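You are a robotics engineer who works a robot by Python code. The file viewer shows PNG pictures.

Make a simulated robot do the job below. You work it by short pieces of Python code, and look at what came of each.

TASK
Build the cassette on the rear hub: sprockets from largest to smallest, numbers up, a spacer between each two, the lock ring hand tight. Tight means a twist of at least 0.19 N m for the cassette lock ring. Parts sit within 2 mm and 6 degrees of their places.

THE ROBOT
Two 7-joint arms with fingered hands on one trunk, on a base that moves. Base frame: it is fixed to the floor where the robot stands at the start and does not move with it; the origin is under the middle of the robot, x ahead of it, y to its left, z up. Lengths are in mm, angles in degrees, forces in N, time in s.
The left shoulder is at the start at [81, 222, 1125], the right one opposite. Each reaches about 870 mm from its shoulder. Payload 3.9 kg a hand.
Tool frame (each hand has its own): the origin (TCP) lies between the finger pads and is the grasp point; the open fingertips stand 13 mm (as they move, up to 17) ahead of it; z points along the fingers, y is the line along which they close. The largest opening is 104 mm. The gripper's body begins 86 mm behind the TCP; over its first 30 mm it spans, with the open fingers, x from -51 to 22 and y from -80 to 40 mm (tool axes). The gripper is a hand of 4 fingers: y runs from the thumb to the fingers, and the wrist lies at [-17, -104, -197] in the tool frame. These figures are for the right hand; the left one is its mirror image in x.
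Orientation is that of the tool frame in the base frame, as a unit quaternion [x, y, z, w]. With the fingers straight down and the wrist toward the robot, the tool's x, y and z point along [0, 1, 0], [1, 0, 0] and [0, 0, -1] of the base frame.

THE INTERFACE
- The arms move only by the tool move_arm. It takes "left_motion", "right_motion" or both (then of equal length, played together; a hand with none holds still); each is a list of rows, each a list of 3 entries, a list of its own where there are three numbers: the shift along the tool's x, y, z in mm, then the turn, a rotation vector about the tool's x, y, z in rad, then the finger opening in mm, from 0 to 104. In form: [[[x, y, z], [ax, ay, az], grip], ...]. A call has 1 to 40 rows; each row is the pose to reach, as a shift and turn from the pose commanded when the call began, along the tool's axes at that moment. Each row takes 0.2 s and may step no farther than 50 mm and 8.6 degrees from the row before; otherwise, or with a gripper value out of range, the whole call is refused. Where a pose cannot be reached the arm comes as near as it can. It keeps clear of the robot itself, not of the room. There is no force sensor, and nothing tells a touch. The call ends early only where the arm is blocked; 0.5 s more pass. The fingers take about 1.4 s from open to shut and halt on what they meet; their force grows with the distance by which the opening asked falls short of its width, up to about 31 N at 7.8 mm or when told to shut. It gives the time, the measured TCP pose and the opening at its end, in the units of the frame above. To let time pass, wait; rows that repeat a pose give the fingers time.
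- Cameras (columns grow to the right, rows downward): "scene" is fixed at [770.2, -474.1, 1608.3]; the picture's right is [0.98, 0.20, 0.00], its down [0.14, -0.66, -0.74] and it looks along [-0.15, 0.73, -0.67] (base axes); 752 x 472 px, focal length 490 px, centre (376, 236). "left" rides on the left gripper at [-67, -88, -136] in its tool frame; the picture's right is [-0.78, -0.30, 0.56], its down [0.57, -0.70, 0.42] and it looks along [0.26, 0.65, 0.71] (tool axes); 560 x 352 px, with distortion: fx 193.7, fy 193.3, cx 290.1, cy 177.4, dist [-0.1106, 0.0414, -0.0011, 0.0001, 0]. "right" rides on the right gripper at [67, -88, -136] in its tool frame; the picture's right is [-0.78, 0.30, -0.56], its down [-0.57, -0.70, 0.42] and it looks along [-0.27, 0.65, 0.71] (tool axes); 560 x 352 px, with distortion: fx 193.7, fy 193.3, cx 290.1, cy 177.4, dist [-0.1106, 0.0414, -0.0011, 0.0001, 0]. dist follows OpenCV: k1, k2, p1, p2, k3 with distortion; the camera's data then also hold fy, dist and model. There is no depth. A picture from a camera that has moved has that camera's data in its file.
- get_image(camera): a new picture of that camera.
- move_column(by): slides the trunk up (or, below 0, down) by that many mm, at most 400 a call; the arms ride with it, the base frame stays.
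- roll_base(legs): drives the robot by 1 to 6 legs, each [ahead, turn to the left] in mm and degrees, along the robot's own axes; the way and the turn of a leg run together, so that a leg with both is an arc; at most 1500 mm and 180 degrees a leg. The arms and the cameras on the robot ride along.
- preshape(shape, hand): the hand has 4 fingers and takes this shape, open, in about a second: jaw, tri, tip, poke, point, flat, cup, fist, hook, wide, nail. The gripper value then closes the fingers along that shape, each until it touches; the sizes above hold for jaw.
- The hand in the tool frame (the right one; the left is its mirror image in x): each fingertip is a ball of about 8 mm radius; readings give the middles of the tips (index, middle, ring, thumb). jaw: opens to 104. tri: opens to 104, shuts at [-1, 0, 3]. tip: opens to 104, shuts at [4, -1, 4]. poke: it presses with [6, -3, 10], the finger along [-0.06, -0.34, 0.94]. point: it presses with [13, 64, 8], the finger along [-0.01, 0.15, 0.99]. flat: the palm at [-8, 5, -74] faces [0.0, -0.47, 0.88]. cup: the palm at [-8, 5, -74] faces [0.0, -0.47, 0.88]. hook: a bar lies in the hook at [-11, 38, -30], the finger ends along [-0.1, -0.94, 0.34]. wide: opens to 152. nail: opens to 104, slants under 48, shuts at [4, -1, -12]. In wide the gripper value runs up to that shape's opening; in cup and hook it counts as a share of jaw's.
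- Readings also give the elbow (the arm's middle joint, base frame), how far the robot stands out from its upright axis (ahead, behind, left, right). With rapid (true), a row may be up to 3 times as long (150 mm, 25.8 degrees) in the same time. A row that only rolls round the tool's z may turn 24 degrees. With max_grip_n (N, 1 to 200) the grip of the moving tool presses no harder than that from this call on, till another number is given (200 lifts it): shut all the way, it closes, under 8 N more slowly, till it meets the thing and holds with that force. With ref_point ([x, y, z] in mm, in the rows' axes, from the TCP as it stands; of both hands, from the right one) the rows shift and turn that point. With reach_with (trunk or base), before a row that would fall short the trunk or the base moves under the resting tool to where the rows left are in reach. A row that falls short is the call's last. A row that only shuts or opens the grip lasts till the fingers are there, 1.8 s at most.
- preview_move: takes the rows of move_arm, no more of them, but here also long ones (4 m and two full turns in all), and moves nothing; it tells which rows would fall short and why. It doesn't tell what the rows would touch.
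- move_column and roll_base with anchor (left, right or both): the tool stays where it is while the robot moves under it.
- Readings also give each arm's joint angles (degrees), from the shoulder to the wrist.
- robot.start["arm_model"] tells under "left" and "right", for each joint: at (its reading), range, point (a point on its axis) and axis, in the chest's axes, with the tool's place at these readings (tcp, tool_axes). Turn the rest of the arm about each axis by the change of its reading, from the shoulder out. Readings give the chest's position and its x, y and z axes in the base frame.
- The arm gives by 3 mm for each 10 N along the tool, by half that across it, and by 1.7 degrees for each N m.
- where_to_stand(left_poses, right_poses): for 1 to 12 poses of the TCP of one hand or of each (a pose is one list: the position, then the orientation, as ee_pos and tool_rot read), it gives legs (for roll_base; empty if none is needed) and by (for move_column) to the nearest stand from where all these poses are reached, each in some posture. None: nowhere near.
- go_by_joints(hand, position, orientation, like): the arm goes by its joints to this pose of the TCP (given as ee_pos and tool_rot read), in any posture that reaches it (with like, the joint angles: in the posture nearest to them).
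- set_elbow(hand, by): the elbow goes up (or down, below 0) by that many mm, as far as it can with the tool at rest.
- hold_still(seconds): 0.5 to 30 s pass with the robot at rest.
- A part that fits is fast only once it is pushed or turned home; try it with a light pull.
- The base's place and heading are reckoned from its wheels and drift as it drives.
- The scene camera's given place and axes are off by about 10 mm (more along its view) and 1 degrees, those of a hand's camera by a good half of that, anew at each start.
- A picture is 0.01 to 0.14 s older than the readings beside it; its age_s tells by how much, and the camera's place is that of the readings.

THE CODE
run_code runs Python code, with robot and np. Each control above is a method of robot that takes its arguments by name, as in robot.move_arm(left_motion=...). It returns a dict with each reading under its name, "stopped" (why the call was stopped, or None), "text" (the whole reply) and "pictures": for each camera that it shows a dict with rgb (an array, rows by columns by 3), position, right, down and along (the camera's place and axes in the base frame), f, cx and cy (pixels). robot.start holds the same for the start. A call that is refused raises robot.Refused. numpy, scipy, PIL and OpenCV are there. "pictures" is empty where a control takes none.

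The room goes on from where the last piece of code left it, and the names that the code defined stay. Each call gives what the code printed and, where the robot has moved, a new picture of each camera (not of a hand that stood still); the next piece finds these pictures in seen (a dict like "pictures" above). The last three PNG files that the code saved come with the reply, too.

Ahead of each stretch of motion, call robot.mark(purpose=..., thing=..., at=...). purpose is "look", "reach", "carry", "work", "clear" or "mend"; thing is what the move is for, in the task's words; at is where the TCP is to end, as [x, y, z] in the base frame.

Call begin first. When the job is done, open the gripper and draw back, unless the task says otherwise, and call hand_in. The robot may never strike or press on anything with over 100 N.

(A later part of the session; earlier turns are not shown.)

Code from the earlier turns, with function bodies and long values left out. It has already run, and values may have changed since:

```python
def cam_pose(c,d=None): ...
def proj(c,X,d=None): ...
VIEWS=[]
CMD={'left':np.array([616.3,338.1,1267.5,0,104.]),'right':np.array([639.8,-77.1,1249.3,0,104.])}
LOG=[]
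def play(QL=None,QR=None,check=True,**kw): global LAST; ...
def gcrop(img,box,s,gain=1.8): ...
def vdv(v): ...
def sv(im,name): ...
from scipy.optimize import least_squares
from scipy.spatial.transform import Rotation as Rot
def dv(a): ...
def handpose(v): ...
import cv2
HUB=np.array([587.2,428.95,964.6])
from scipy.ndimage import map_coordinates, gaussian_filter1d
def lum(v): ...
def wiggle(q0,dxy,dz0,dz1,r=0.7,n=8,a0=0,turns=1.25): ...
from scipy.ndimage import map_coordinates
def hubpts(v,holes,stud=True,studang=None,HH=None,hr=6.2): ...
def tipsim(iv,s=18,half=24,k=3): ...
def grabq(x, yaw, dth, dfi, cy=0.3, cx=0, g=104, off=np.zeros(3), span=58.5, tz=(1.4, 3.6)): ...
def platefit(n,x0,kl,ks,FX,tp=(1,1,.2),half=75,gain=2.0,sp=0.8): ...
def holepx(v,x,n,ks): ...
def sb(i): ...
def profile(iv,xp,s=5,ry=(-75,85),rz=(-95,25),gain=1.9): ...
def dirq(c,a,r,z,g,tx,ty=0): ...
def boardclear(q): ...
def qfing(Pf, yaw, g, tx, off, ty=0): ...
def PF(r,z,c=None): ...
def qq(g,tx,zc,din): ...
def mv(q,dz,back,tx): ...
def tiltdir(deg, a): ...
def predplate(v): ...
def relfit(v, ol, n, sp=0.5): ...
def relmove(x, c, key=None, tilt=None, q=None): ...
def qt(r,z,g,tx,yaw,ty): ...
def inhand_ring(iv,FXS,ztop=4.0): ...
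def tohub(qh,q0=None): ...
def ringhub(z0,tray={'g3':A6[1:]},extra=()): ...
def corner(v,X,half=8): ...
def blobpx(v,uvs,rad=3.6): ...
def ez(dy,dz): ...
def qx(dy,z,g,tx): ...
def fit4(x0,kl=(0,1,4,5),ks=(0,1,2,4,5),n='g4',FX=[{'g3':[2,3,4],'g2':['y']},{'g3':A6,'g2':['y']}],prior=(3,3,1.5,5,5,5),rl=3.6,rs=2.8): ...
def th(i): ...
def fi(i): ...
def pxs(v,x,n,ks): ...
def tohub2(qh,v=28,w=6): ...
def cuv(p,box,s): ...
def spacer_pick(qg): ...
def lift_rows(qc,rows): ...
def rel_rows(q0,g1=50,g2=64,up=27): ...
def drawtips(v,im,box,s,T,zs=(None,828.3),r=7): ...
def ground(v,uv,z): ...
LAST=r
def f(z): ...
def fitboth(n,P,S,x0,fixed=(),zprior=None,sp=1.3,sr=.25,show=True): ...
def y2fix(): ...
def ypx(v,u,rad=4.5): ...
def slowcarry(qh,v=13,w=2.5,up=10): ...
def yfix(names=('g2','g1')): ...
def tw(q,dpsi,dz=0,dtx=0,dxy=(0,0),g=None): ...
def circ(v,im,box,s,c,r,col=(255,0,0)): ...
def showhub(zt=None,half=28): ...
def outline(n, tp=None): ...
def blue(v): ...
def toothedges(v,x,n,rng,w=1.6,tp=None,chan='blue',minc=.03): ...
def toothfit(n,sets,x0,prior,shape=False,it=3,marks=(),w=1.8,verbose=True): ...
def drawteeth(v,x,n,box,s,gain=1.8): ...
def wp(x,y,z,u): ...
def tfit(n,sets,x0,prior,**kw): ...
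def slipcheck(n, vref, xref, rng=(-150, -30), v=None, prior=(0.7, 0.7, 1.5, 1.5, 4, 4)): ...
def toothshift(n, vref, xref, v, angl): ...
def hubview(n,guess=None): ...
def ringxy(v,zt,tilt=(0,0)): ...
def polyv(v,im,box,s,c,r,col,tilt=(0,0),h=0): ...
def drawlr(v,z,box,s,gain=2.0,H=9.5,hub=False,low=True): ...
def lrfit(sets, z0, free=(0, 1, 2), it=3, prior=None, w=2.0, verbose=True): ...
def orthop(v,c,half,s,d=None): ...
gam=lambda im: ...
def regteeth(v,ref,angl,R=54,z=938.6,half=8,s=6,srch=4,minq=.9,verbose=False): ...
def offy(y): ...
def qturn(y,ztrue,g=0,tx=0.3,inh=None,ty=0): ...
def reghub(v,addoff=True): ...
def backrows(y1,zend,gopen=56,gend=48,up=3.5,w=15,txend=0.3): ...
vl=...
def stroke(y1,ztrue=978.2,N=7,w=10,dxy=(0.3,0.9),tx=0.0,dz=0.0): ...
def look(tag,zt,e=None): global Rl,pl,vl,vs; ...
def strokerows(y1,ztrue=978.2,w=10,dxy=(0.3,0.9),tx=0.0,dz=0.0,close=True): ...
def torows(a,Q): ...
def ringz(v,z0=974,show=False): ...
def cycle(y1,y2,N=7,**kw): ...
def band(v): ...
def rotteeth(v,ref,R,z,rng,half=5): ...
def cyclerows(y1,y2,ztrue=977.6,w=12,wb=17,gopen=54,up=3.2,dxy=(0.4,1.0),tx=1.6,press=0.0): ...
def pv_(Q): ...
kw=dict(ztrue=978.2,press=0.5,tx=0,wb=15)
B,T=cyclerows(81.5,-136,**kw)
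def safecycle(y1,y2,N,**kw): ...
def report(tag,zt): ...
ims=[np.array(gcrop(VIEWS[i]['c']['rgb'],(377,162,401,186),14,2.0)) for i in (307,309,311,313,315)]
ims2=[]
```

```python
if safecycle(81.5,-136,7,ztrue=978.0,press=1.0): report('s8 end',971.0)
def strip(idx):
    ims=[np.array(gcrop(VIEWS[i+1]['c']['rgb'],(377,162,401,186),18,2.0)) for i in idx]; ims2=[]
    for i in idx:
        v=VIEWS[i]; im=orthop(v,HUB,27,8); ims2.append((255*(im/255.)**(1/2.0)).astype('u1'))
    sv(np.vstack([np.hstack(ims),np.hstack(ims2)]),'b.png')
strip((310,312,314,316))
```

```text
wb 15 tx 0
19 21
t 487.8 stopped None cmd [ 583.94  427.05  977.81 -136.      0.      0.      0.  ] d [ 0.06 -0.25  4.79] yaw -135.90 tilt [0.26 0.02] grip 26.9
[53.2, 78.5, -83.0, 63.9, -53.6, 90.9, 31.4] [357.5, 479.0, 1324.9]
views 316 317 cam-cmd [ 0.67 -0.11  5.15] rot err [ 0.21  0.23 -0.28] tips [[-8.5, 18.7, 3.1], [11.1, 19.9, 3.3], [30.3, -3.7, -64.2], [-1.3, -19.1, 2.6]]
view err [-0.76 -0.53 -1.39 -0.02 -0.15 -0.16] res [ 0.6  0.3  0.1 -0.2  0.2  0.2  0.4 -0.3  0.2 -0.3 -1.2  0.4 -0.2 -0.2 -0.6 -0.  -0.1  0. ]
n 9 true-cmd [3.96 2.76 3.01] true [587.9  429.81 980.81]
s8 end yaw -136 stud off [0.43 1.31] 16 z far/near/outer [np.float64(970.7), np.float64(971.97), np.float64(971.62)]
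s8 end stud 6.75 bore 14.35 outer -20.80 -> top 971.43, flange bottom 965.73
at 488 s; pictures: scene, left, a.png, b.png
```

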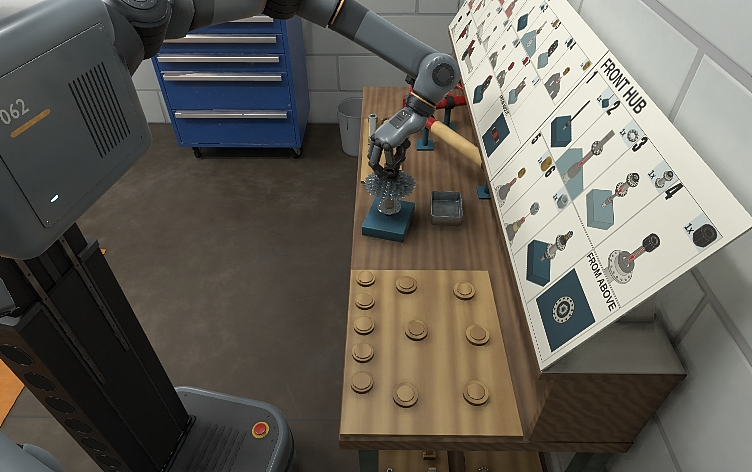

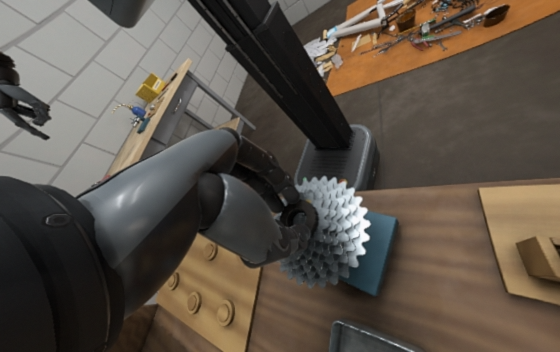

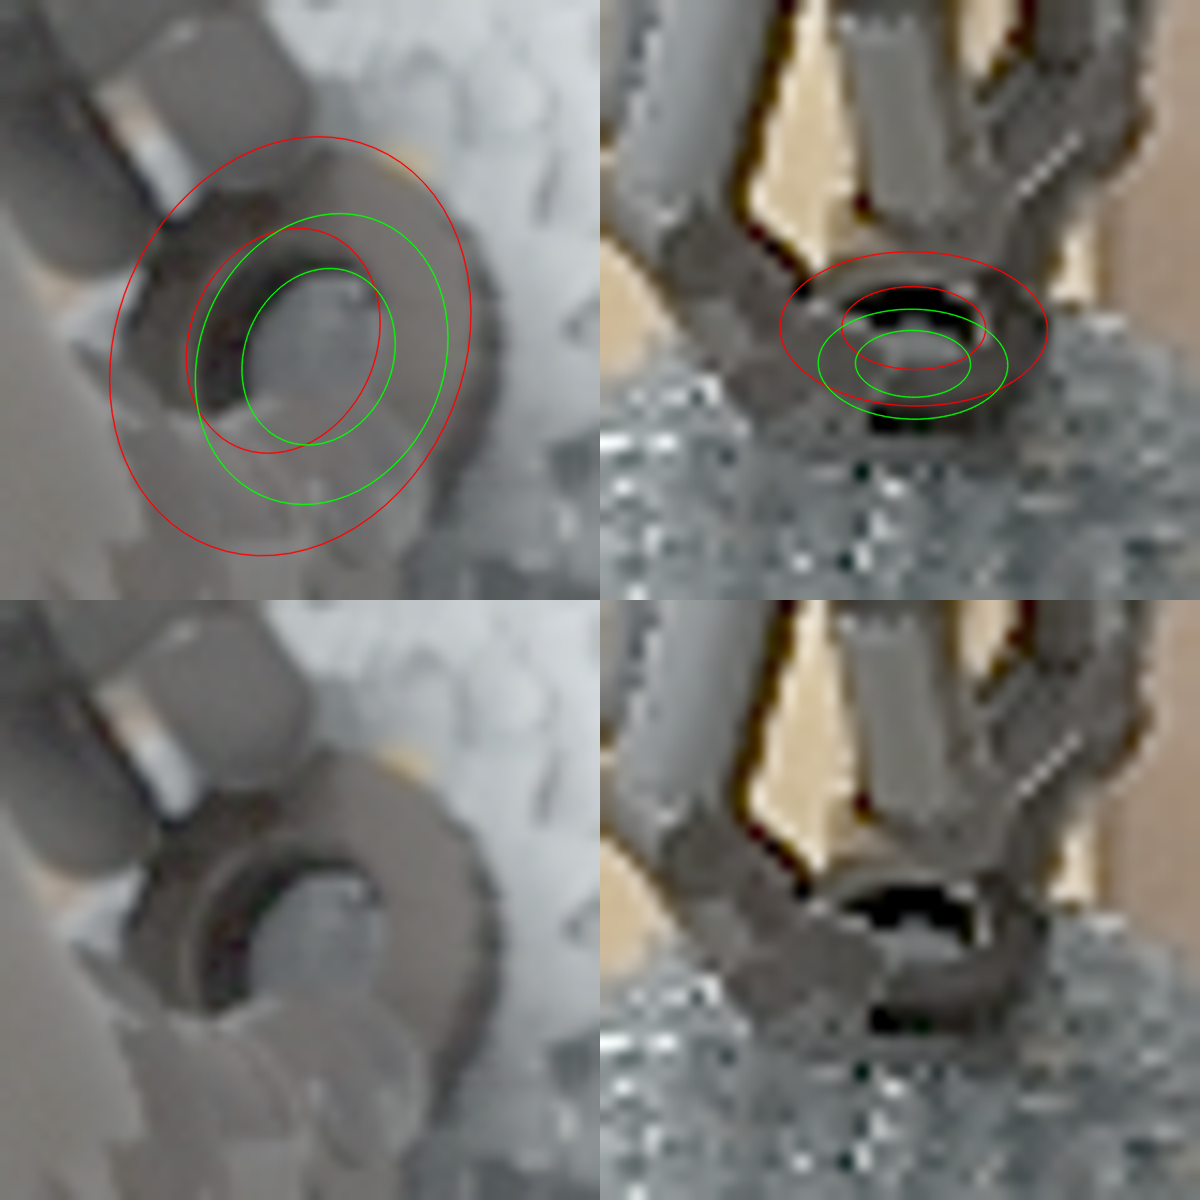

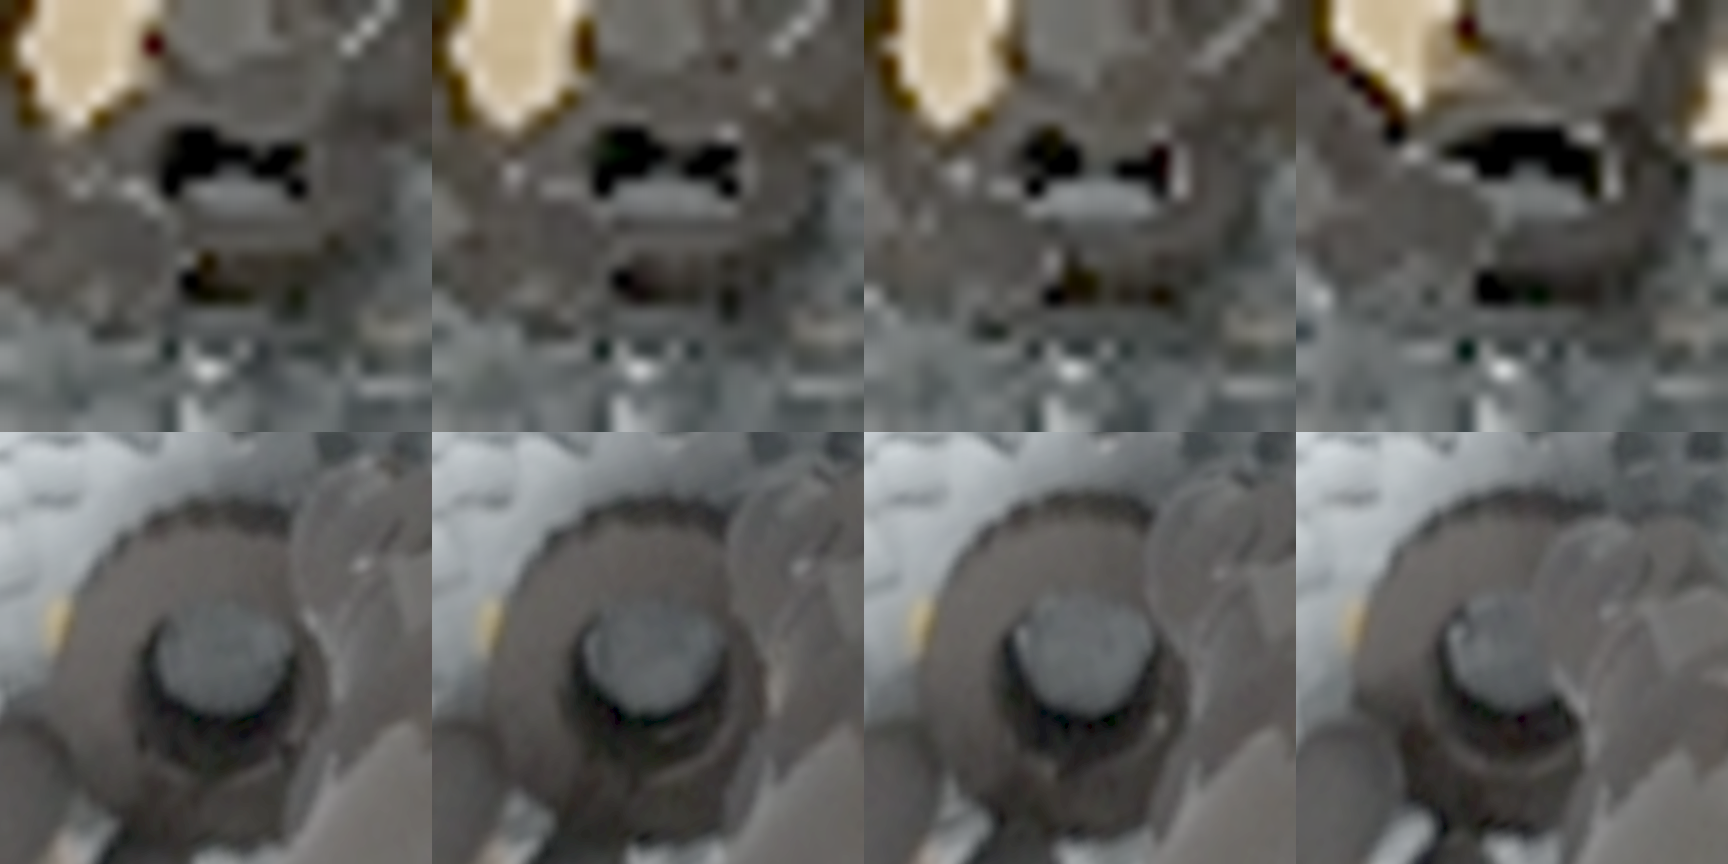

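```python
def gray(v): return (255*(cv2.cvtColor(v['c']['rgb'],cv2.COLOR_RGB2GRAY)/255.)**0.6).astype('u1')
def backproj(v,uv,z):
    p,R=cam_pose(v['c'],v.get('d',vdv(v))); c=v['c']
    K=np.array([[c['f'],0,c['cx']],[0,c.get('fy',c['f']),c['cy']],[0,0,1]])
    n=cv2.undistortPointsIter(np.array(uv,float).reshape(-1,1,2),K,np.array(c['dist'],float),None,None,(3,40,1e-9)).reshape(-1,2)
    r=np.c_[n,np.ones(len(n))]@R.T; return p+r*((z-p[2])/r[:,2])[:,None],r,p
HANDMASK=np.full((352,560),255,'u1'); cv2.fillPoly(HANDMASK,[np.array([[0,165],[80,180],[150,140],[230,118],[285,150],[310,185],[328,205],[325,250],[290,275],[240,282],[205,255],[140,320],[135,352],[0,352]])],0)
def mkref(v):
    g=gray(v); P=cv2.goodFeaturesToTrack(g,500,0.01,5,mask=HANDMASK,blockSize=5).reshape(-1,2)
    P=P[(P[:,0]>8)&(P[:,0]<551)&(P[:,1]>8)&(P[:,1]<343)]
    Xb,r,p=backproj(v,P,824.); X=[];U=[]
    Xc=backproj(v,P,939.)[0]; Xf=backproj(v,P,0.)[0]
    for u,xb,xc,xf,rr in zip(P,Xb,Xc,Xf,r):
        rc=np.linalg.norm(xc[:2]-HUB[:2]); rr=rr/np.linalg.norm(rr)
        if rr[2]<0 and rc<60:
            if rc>49: X.append(xc); U.append(u)
        elif rr[2]<0 and 530<xb[0]+(xb[1])*0.21-70<900 and -120<xb[1]<1100: X.append(xb); U.append(u)
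        else:
            dist=min(np.linalg.norm(xf-p),2200) if rr[2]<0 else 2200
            if dist>1350: X.append(p+rr*dist); U.append(u)
    return dict(v=v,g=g,U=np.array(U,'f4'),X=np.array(X))
def relpose(ref,v,verbose=True):
    g=gray(v); v0=ref['v']; d0=v0.get('d',vdv(v0)); p0,R0=cam_pose(v0['c'],d0)
    U0=proj(v['c'],ref['X'],v.get('d',vdv(v))).astype('f4')
    U,st,er=cv2.calcOpticalFlowPyrLK(ref['g'],g,ref['U'].reshape(-1,1,2),U0.reshape(-1,1,2).copy(),winSize=(11,11),maxLevel=1,flags=cv2.OPTFLOW_USE_INITIAL_FLOW,criteria=(3,40,.002))
    U=U.reshape(-1,2); m=(st.ravel()>0)&(er.ravel()<12); X=ref['X'][m]; U=U[m]
    tcp,_=handpose(v0)
    def f(z):
        Rw=Rot.from_rotvec(np.radians(z[3:])).as_matrix()
        return ((proj(v0['c'],(X-tcp-z[:3])@Rw+tcp,d0)-U)/0.1).ravel()
    s=least_squares(f,np.r_[v['cmd'][:3]-v0['cmd'][:3],0,0,v['cmd'][3]-v0['cmd'][3]],loss='cauchy'); sd=np.sqrt(np.diag(np.linalg.pinv(s.jac.T@s.jac)))
    if verbose: print(v['tag'],'n',m.sum(),'shift',np.round(s.x[:3],2),'rot',np.round(s.x[3:],3),'lag %.3f'%(s.x[5]-(v['cmd'][3]-v0['cmd'][3])),'sd %.3f'%sd[5],'med res',round(float(np.median(np.abs(s.fun))*.1),3))
    return s.x
RF=mkref(VIEWS[312]); print(len(RF['X']))
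for i in (304,306,308,310,314,316): relpose(RF,VIEWS[i])
im=VIEWS[312]['c']['rgb'].copy(); im=cv2.resize(im,None,fx=2.5,fy=2.5)
for u,x in zip(RF['U'],RF['X']): cv2.circle(im,(int(u[0]*2.5),int(u[1]*2.5)),3,(255,0,0) if abs(x[2]-824)<.1 else (0,255,0) if abs(x[2]-939)<.1 else (0,128,255),-1)
sv(im,'a.png')
```

```text
304
s2 end n 267 shift [ 1.71  0.73 -1.34] rot [-0.04 -0.01  4.29] lag 0.295 sd 0.006 med res 0.397
s3 end n 83 shift [ 0.94  0.75 -0.37] rot [0.25 0.16 0.2 ] lag 0.198 sd 0.013 med res 0.68
s4 end n 303 shift [0.87 0.24 1.08] rot [0.09 0.28 0.23] lag 0.234 sd 0.004 med res 0.198
s5 end n 287 shift [ 0.47  0.15 -0.88] rot [0.12 0.2  0.13] lag 0.133 sd 0.005 med res 0.251
s7 end n 303 shift [ 0.65 -0.04  0.42] rot [0.16 0.18 0.26] lag 0.259 sd 0.004 med res 0.177
s8 end n 278 shift [1.1  0.12 3.  ] rot [ 0.14 -0.17  0.39] lag 0.386 sd 0.004 med res 0.322
at 488 s; pictures: a.png
```

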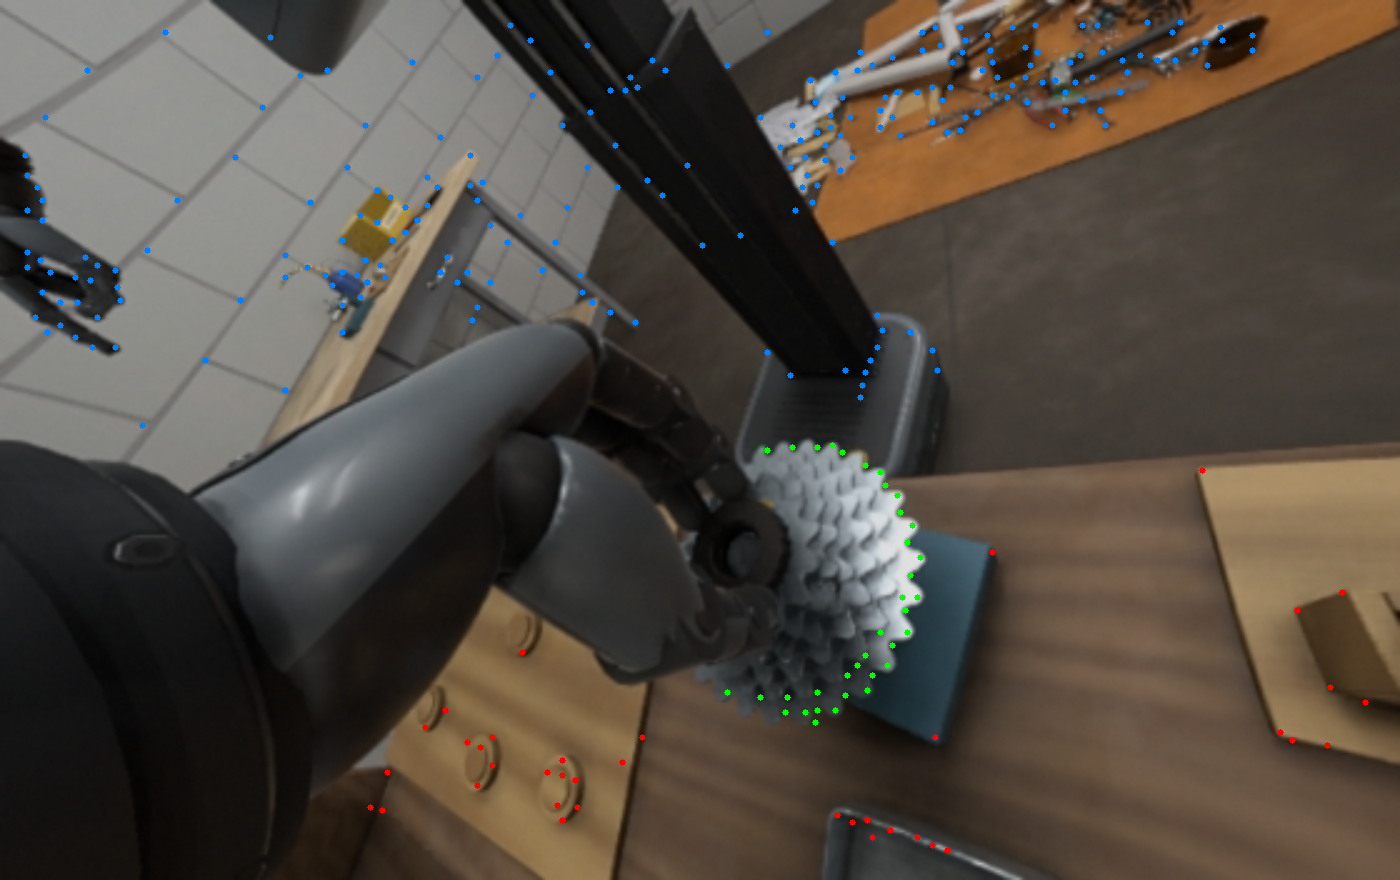

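```python
def gray(v):
    L=np.log(cv2.cvtColor(v['c']['rgb'],cv2.COLOR_RGB2GRAY).astype('f4')+12); L=cv2.GaussianBlur(L,(0,0),0.7)
    return np.clip(128+220*(L-cv2.GaussianBlur(L,(0,0),4)),0,255).astype('u1')
def mkref(v,extra=None):
    g=gray(v); M=HANDMASK.copy()
    if extra is not None:
        for e in extra: cv2.fillPoly(M,[np.array(e)],0)
    P=cv2.goodFeaturesToTrack(g,400,0.015,5,mask=M,blockSize=7).reshape(-1,2)
    P=P[(P[:,0]>8)&(P[:,0]<551)&(P[:,1]>8)&(P[:,1]<343)]
    Xb,r,p=backproj(v,P,824.); X=[];U=[]
    Xc=backproj(v,P,939.)[0]; Xf=backproj(v,P,0.)[0]
    for u,xb,xc,xf,rr in zip(P,Xb,Xc,Xf,r):
        rc=np.linalg.norm(xc[:2]-HUB[:2]); rr=rr/np.linalg.norm(rr)
        if rr[2]<0 and rc<60:
            if rc>49: X.append(xc); U.append(u)
        elif rr[2]<0 and 530<xb[0]+(xb[1])*0.21-70<900 and -120<xb[1]<1100: X.append(xb); U.append(u)
        else:
            dist=min(np.linalg.norm(xf-p),2200) if rr[2]<0 else 2200
            if dist>1350: X.append(p+rr*dist); U.append(u)
    return dict(v=v,g=g,U=np.array(U,'f4'),X=np.array(X))
def relpose(ref,v,verbose=True):
    g=gray(v); v0=ref['v']; d0=v0.get('d',vdv(v0))
    U0=proj(v['c'],ref['X'],v.get('d',vdv(v))).astype('f4')
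    U,st,er=cv2.calcOpticalFlowPyrLK(ref['g'],g,ref['U'].reshape(-1,1,2),U0.reshape(-1,1,2).copy(),winSize=(13,13),maxLevel=1,flags=cv2.OPTFLOW_USE_INITIAL_FLOW,criteria=(3,40,.002))
    U=U.reshape(-1,2); m=(st.ravel()>0)&(er.ravel()<14); X=ref['X'][m]; U=U[m]
    tcp,_=handpose(v0)
    def f(z):
        Rw=Rot.from_rotvec(np.radians(z[3:])).as_matrix()
        return ((proj(v0['c'],(X-tcp-z[:3])@Rw+tcp,d0)-U)/0.1).ravel()
    s=least_squares(f,np.r_[v['cmd'][:3]-v0['cmd'][:3],0,0,v['cmd'][3]-v0['cmd'][3]],loss='soft_l1'); s=least_squares(f,s.x,loss='cauchy'); sd=np.sqrt(np.diag(np.linalg.pinv(s.jac.T@s.jac)))
    if verbose: print(v['tag'],'n',m.sum(),'shift',np.round(s.x[:3],2),'rot',np.round(s.x[3:],3),'lag %.3f'%(s.x[5]-(v['cmd'][3]-v0['cmd'][3])),'sd %.3f'%sd[5],'med res',round(float(np.median(np.abs(s.fun))*.1),3))
    return s.x
EXM=[[[0,40],[60,90],[60,150],[0,150]],[[70,0],[160,0],[135,40],[100,35]],[[175,0],[290,0],[360,130],[390,130],[385,195],[290,195],[300,150]]]
RF=mkref(VIEWS[312],EXM); print(len(RF['X']))
for i in (304,306,308,310,314,316): relpose(RF,VIEWS[i])
for c,r in LOG[-8:]: print(np.round(c[3]),r['left_tool_rot'],r['robot x, y, heading'],r['chest position'],r['left_joint angles'])
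```

```text
167
s2 end n 137 shift [ 1.49  0.86 -0.94] rot [-0.04 -0.01  4.34] lag 0.338 sd 0.007 med res 0.176
s3 end n 167 shift [ 1.07  1.2  -0.12] rot [0.28 0.16 0.2 ] lag 0.197 sd 0.003 med res 0.068
s4 end n 167 shift [0.81 0.4  1.04] rot [0.1  0.27 0.22] lag 0.223 sd 0.003 med res 0.061
s5 end n 167 shift [ 0.5   0.6  -0.15] rot [0.1  0.17 0.13] lag 0.126 sd 0.003 med res 0.057
s7 end n 167 shift [0.64 0.13 0.61] rot [0.18 0.17 0.26] lag 0.262 sd 0.003 med res 0.062
s8 end n 167 shift [1.09 0.41 3.29] rot [ 0.2  -0.19  0.4 ] lag 0.401 sd 0.004 med res 0.076
72.0 [0.157, 0.988, -0.002, 0.0] [138.5, -1.5, -0.0] [139.3, 1.7, 1333.3] [50.1, 94.9, -88.9, 127.7, 38.8, -76.6, 136.6]
-132.0 [0.934, -0.356, 0.002, 0.001] [138.5, -1.5, -0.0] [138.9, -0.0, 1336.7] [51.8, 78.9, -82.3, 63.9, -51.7, 89.4, 33.6]
-136.0 [0.92, -0.391, -0.001, 0.0] [138.5, -1.5, -0.0] [139.3, -0.3, 1334.8] [58.2, 78.6, -91.8, 64.2, -49.7, 88.7, 29.8]
-136.0 [0.921, -0.391, -0.001, 0.002] [138.4, -1.5, 0.1] [138.4, 0.1, 1336.9] [52.8, 78.0, -82.6, 63.4, -54.0, 91.3, 31.2]
-136.0 [0.92, -0.392, 0.0, 0.001] [138.5, -1.5, 0.1] [138.6, 1.1, 1337.2] [55.4, 78.3, -87.4, 63.8, -51.7, 89.8, 30.3]
-136.0 [0.92, -0.392, 0.002, 0.0] [138.5, -1.5, -0.0] [138.2, 0.5, 1334.5] [51.9, 78.4, -81.4, 64.0, -54.4, 91.3, 31.3]
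-136.0 [0.92, -0.391, 0.001, 0.0] [138.5, -1.6, -0.0] [138.5, 0.1, 1333.5] [54.2, 78.6, -84.8, 64.1, -52.8, 90.6, 31.0]
-136.0 [0.921, -0.39, 0.002, -0.001] [138.5, -1.6, -0.0] [136.1, -1.0, 1334.0] [53.2, 78.5, -83.0, 63.9, -53.6, 90.9, 31.4]
at 488 s; pictures: none, as the robot has not moved
```

```python
def unwrap_ring(v,c,a0,a1,rs=np.arange(15,25,0.1),h=3.0,da=0.25):
    A=np.arange(a0,a1,da); P=np.array(c)[None,None,:]-[0,0,h]+rs[:,None,None]*np.array([dv(a) for a in A])[None]
    uv=proj(v['c'],P.reshape(-1,3),v.get('d',vdv(v))); L=np.log(lum(v)+8)
    return A,map_coordinates(L,[uv[:,1],uv[:,0]],order=3).reshape(len(rs),len(A))
ims=[]
for i,c in ((194,np.array([636.8,-74.2,839.3])),(206,np.array([636.5,-74.5,839.3]))):
    v=VIEWS[i]; A,U=unwrap_ring(v,c,0,360,h=0 if i==194 else 3); U=U-gaussian_filter1d(U,30,axis=1,mode='wrap'); ims.append(np.clip(128+900*U,0,255).astype('u1'))
    Fs=np.abs(np.fft.rfft(U[35:65],axis=1)).mean(0); print(i,np.argsort(-Fs[12:60])[:5]+12)
TOPS={300:975.0,304:974.4,306:973.8,308:973.2,310:972.6,312:972.0,314:971.4,316:971.3}
for i,zt in TOPS.items():
    v=VIEWS[i]; A,U=unwrap_ring(v,np.r_[HUB[:2]+[0.5,0.7],zt],0,360,h=4); U=U-gaussian_filter1d(U,30,axis=1,mode='wrap'); ims.append(np.clip(128+1200*U,0,255).astype('u1'))
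im=np.vstack(ims); im=np.dstack([im]*3).copy()
for a in range(0,360,15): im[::100,a*4]=(255,0,0); im[1::100,a*4]=(255,0,0); im[2::100,a*4]=(255,0,0); im[3::100,a*4]=(255,0,0)
sv(im,'a.png')
```

```text
194 [23 24 25 12 22]
206 [24 22 30 32 12]
at 488 s; pictures: a.png
```

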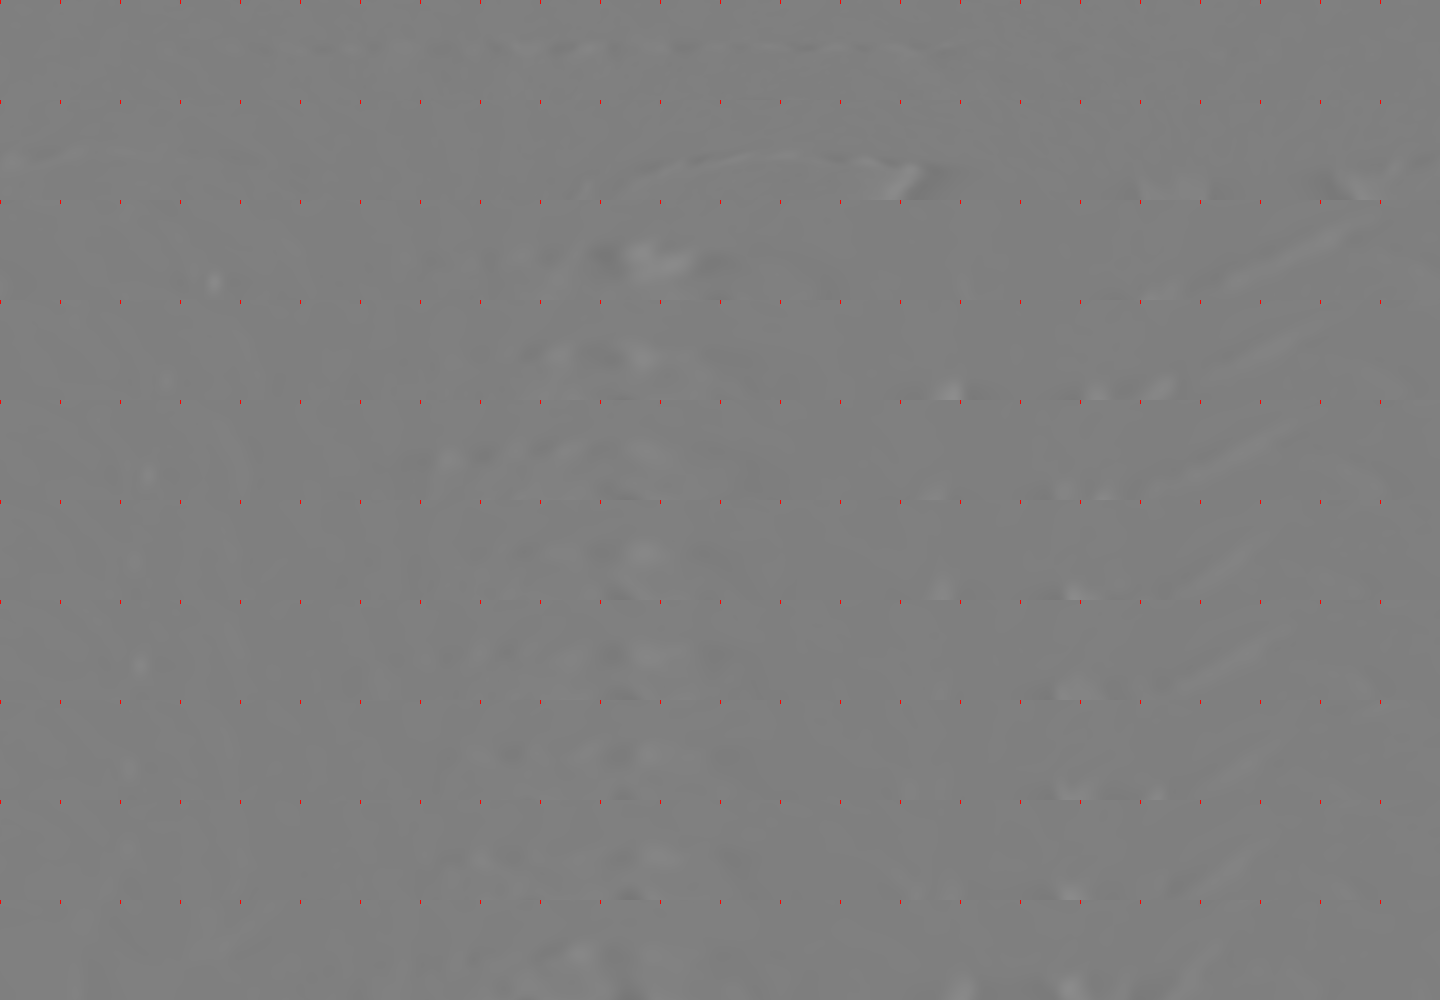

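```python
def knurl(v,zt,rng=(-65,25),show=False):
    cam=np.array(v['c']['position']); az=np.degrees(np.arctan2(*(cam[:2]-HUB[:2])[::-1])); d=v.get('d',vdv(v))
    # centre from the flange's lower edge, then the 24th harmonic of that edge and of the side's shading
    A=np.arange(az-rng[1],az-rng[0],0.5); L=np.sqrt(lum(v)); rs=np.arange(16.5,23.5,0.05)
    P=np.r_[HUB[:2],zt-6][None,None]+rs[:,None,None]*np.array([dv(a) for a in A])[None]
    uv=proj(v['c'],P.reshape(-1,3),d); U=map_coordinates(L,[uv[:,1],uv[:,0]],order=3).reshape(len(rs),len(A))
    g=np.clip(np.gradient(gaussian_filter1d(U,6,axis=0),axis=0),0,None)**3; r=(g*rs[:,None]).sum(0)/g.sum(0)
    t=np.radians(A); x=(A-A.mean())/45; M=np.c_[np.cos(24*t),np.sin(24*t),np.ones_like(t),x,x*x,x**3,x**4]
    co=np.linalg.lstsq(M,r,rcond=None)[0]; ph=(np.degrees(np.arctan2(co[1],co[0]))/24)%15; rr=M[:,2:]@co[2:]
    sh=np.array([np.interp(r_-1.6,rs,U[:,k]) for k,r_ in enumerate(rr)]); c2=np.linalg.lstsq(M,sh,rcond=None)[0]; ph2=(np.degrees(np.arctan2(c2[1],c2[0]))/24)%15
    print(v['tag'],'edge phase %.1f amp %.2f res %.2f | shade phase %.1f amp %.4f res %.4f | mean r %.2f'%(ph,np.hypot(*co[:2]),np.std(r-M@co),ph2,np.hypot(*c2[:2]),np.std(sh-M@c2),r.mean()))
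    return np.clip((U[::-1]-0.25)*500,0,255).astype('u1')
ims=[knurl(VIEWS[i],zt) for i,zt in TOPS.items()]
sv(cv2.resize(np.vstack([i[:,:180] for i in ims]),None,fx=4,fy=1),'a.png')
```

```text
lr turn2 edge phase 1.1 amp 0.25 res 0.17 | shade phase 10.2 amp 0.0104 res 0.0116 | mean r 20.04
s2 end edge phase 14.0 amp 0.20 res 0.31 | shade phase 7.7 amp 0.0056 res 0.0107 | mean r 20.26
s3 end edge phase 1.5 amp 0.31 res 0.27 | shade phase 9.7 amp 0.0064 res 0.0116 | mean r 20.03
s4 end edge phase 1.0 amp 0.17 res 0.32 | shade phase 8.3 amp 0.0051 res 0.0104 | mean r 20.21
s5 end edge phase 5.9 amp 0.19 res 0.28 | shade phase 0.8 amp 0.0128 res 0.0121 | mean r 20.12
s6 end edge phase 8.1 amp 0.11 res 0.30 | shade phase 14.9 amp 0.0053 res 0.0083 | mean r 20.13
s7 end edge phase 10.2 amp 0.08 res 0.21 | shade phase 0.6 amp 0.0115 res 0.0111 | mean r 20.34
s8 end edge phase 2.8 amp 0.24 res 0.25 | shade phase 11.4 amp 0.0068 res 0.0113 | mean r 20.56
at 488 s; pictures: a.png
```

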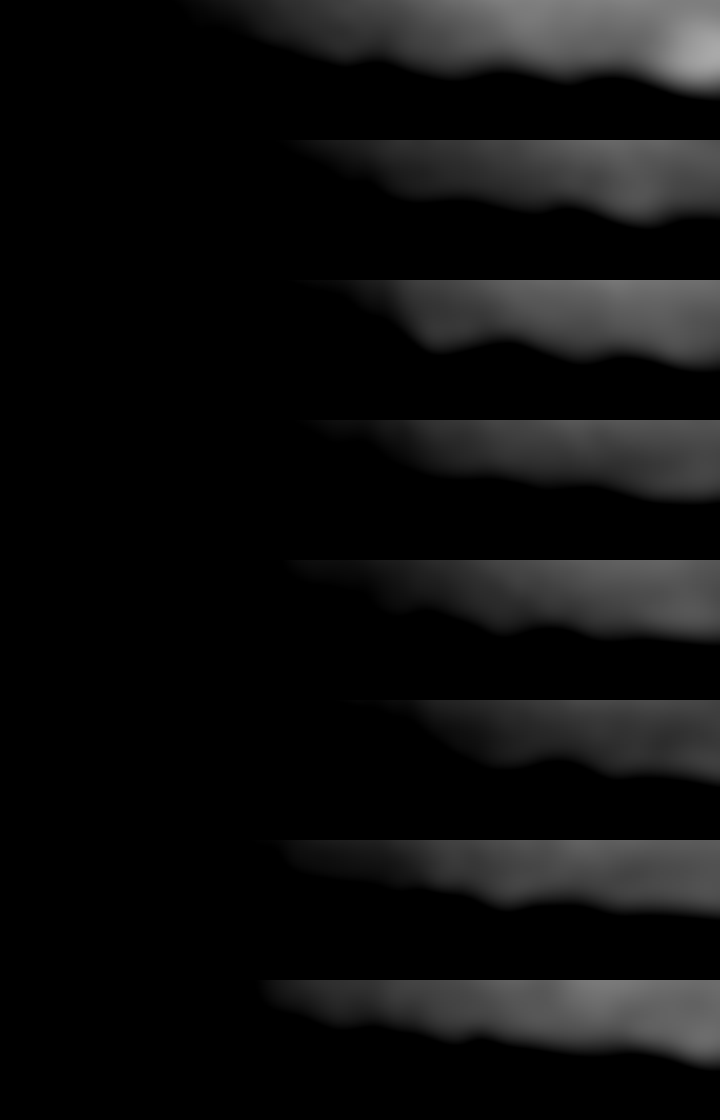

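```python
def regriprows(y1,zc=977.0,press=5.5,gask=27,gopen=52,zfree=981.0):
    q0=CMD['left'].copy(); y0=q0[3]
    a=qturn(y0,zfree-1.0,g=q0[4] if q0[4]>0 else 27,tx=0); a[4]=36
    b=qturn(y0,zfree-0.5,g=46,tx=0)
    n=int(np.ceil((y1-y0-3-8-12)/15)); ys=[y0+3,y0+11]+list(np.linspace(y0+11,y1-12,n+1)[1:])+[y1-4]
    B=[a,b]+[qturn(y,zfree,g=gopen,tx=0) for y in ys]; B[-1][4]=48; B[-1][2]-=1.5
    C=[qturn(y1,zc,g=44,tx=0),qturn(y1,zc-0.2*press,g=38,tx=0),qturn(y1,zc-0.45*press,g=33,tx=0),qturn(y1,zc-0.75*press,g=(gask+33)/2-0.1,tx=0),qturn(y1,zc-press,g=gask,tx=0),qturn(y1,zc-press,g=gask,tx=0)]
    return np.array(B+C)
Q=regriprows(-40,zc=977.0,press=5.0,gask=26.5); print(np.round(Q,1)); print(pv_(Q))
robot.mark(purpose='work',thing='lock ring',at=list(map(float,Q[-1][:3])))
play(Q,max_grip_n=20)
print(LAST['left_joint angles'])
sv(look('t1 grip',971.3),'a.png')
```

```text
[[ 583.9  427.1  980.8 -136.    36.     0.     0. ]
 [ 583.9  427.1  981.3 -136.    46.     0.     0. ]
 [ 584.   427.1  981.8 -133.    52.     0.     0. ]
 [ 584.2  427.2  981.7 -125.    52.     0.     0. ]
 [ 584.6  427.3  981.7 -110.4   52.     0.     0. ]
 [ 585.1  427.4  981.7  -95.8   52.     0.     0. ]
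 [ 585.5  427.4  981.5  -81.2   52.     0.     0. ]
 [ 585.8  427.4  981.2  -66.6   52.     0.     0. ]
 [ 586.   427.5  981.   -52.    52.     0.     0. ]
 [ 586.1  427.6  979.3  -44.    48.     0.     0. ]
 [ 586.2  427.7  976.8  -40.    44.     0.     0. ]
 [ 586.2  427.7  975.8  -40.    38.     0.     0. ]
 [ 586.2  427.7  974.5  -40.    33.     0.     0. ]
 [ 586.2  427.7  973.   -40.    29.6    0.     0. ]
 [ 586.2  427.7  971.8  -40.    26.5    0.     0. ]
 [ 586.2  427.7  971.8  -40.    26.5    0.     0. ]]
every row is in reach
t 492.0 stopped None cmd [586.2  427.68 971.77 -40.    26.5    0.     0.  ] d [-0.9   0.42  4.93] yaw -39.79 tilt [-0.1  -0.05] grip 30.9
[29.7, 104.1, -77.2, 100.1, -14.4, 24.9, 84.0]
views 318 319 cam-cmd [-1.18  0.28  5.57] rot err [-0.01 -0.07 -0.28] tips [[-9.6, 23.3, 4.1], [11.3, 21.7, 3.1], [29.4, -5.8, -62.6], [1.5, -25.9, 2.8]]
view err [-0.36  0.01 -0.4  -0.   -0.02  0.  ] res [-0.2  0.5  0.3  0.3 -0.2 -0.9]
n 3 true-cmd [-0.32  1.81  2.84] true [585.88 429.49 974.6 ]
at 492 s; pictures: scene, left, a.png
```

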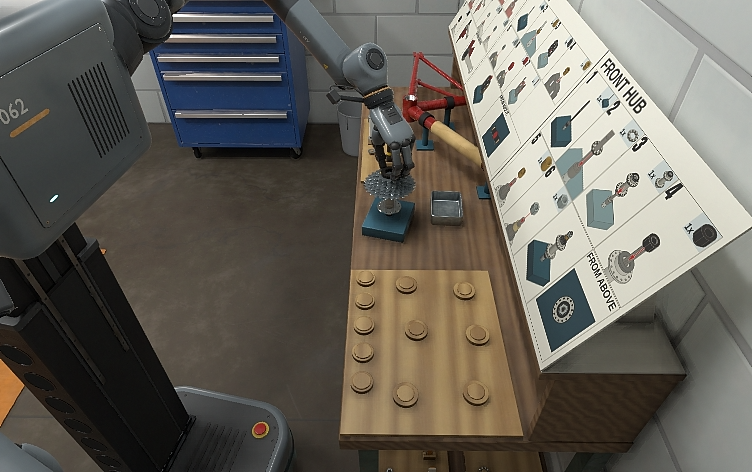

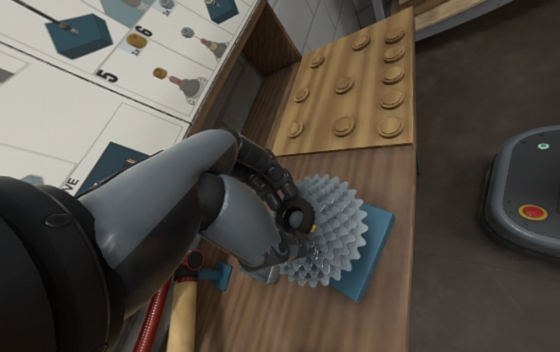

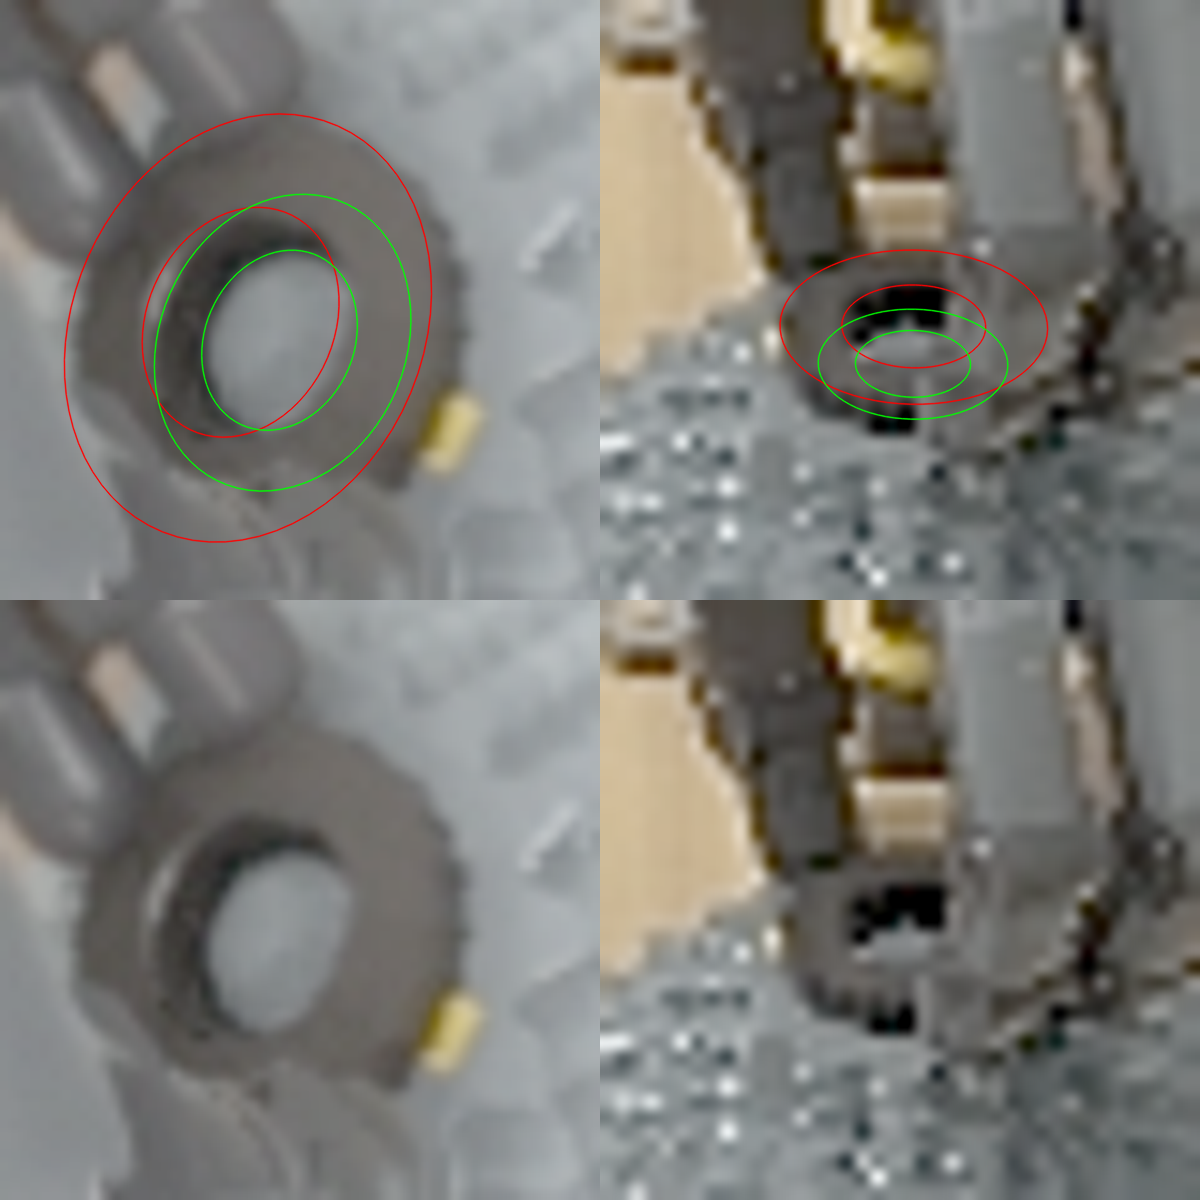

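```python
def turnrows(y2,z,g,w=7):
    y1=CMD['left'][3]; n=int(np.ceil((y1-y2-4)/w)); ys=[y1-2]+list(np.linspace(y1-2,y2+2,n+1)[1:])+[y2]
    return np.array([qturn(y,z,g=g,tx=0) for y in ys])
Q=turnrows(-136,972.0,26.5); print(len(Q))
robot.mark(purpose='work',thing='lock ring',at=list(map(float,Q[-1][:3])))
play(Q,max_grip_n=20); print(LAST['left_joint angles'])
report('t1 end',971.2); relpose(RF,vl); knurl(vl,971.2); strip((312,314,316,320))
```

```text
16
t 496.1 stopped None cmd [ 583.94  427.05  972.81 -136.     26.5     0.      0.  ] d [ 3.66 -0.95  4.99] yaw -135.43 tilt [ 0.33 -0.39] grip 31.0
[51.8, 77.4, -81.6, 62.8, -54.0, 90.8, 31.3]
views 320 321 cam-cmd [ 4.61 -0.83  3.95] rot err [ 0.14  0.49 -0.56] tips [[-9.6, 23.3, 4.1], [10.9, 20.0, 2.1], [29.9, -5.1, -64.9], [-1.5, -26.4, 2.8]]
view err [-1.72  0.16 -1.56 -0.07 -0.25 -0.15] res [ 0.4 -0.2  0.6  0.2  0.5  0.   0.4 -0.1 -1.6  0.1 -0.2 -0.3 -0.9  0.2 -0.3  0.2]
n 8 true-cmd [6.72 1.73 3.32] true [590.67 428.78 976.13]
t1 end yaw -136 stud off [0.3  0.91] 18 z far/near/outer [np.float64(971.37), np.float64(972.02), np.float64(971.76)]
t1 end stud 7.15 bore 16.20 outer -20.25 -> top 972.75, flange bottom 965.92
t1 end n 165 shift [ 3.89 -0.82 -2.4 ] rot [-0.03 -0.13  0.79] lag 0.787 sd 0.004 med res 0.067
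t1 end edge phase 3.8 amp 0.19 res 0.13 | shade phase 11.9 amp 0.0074 res 0.0087 | mean r 20.08
at 496 s; pictures: scene, left, a.png, b.png
```

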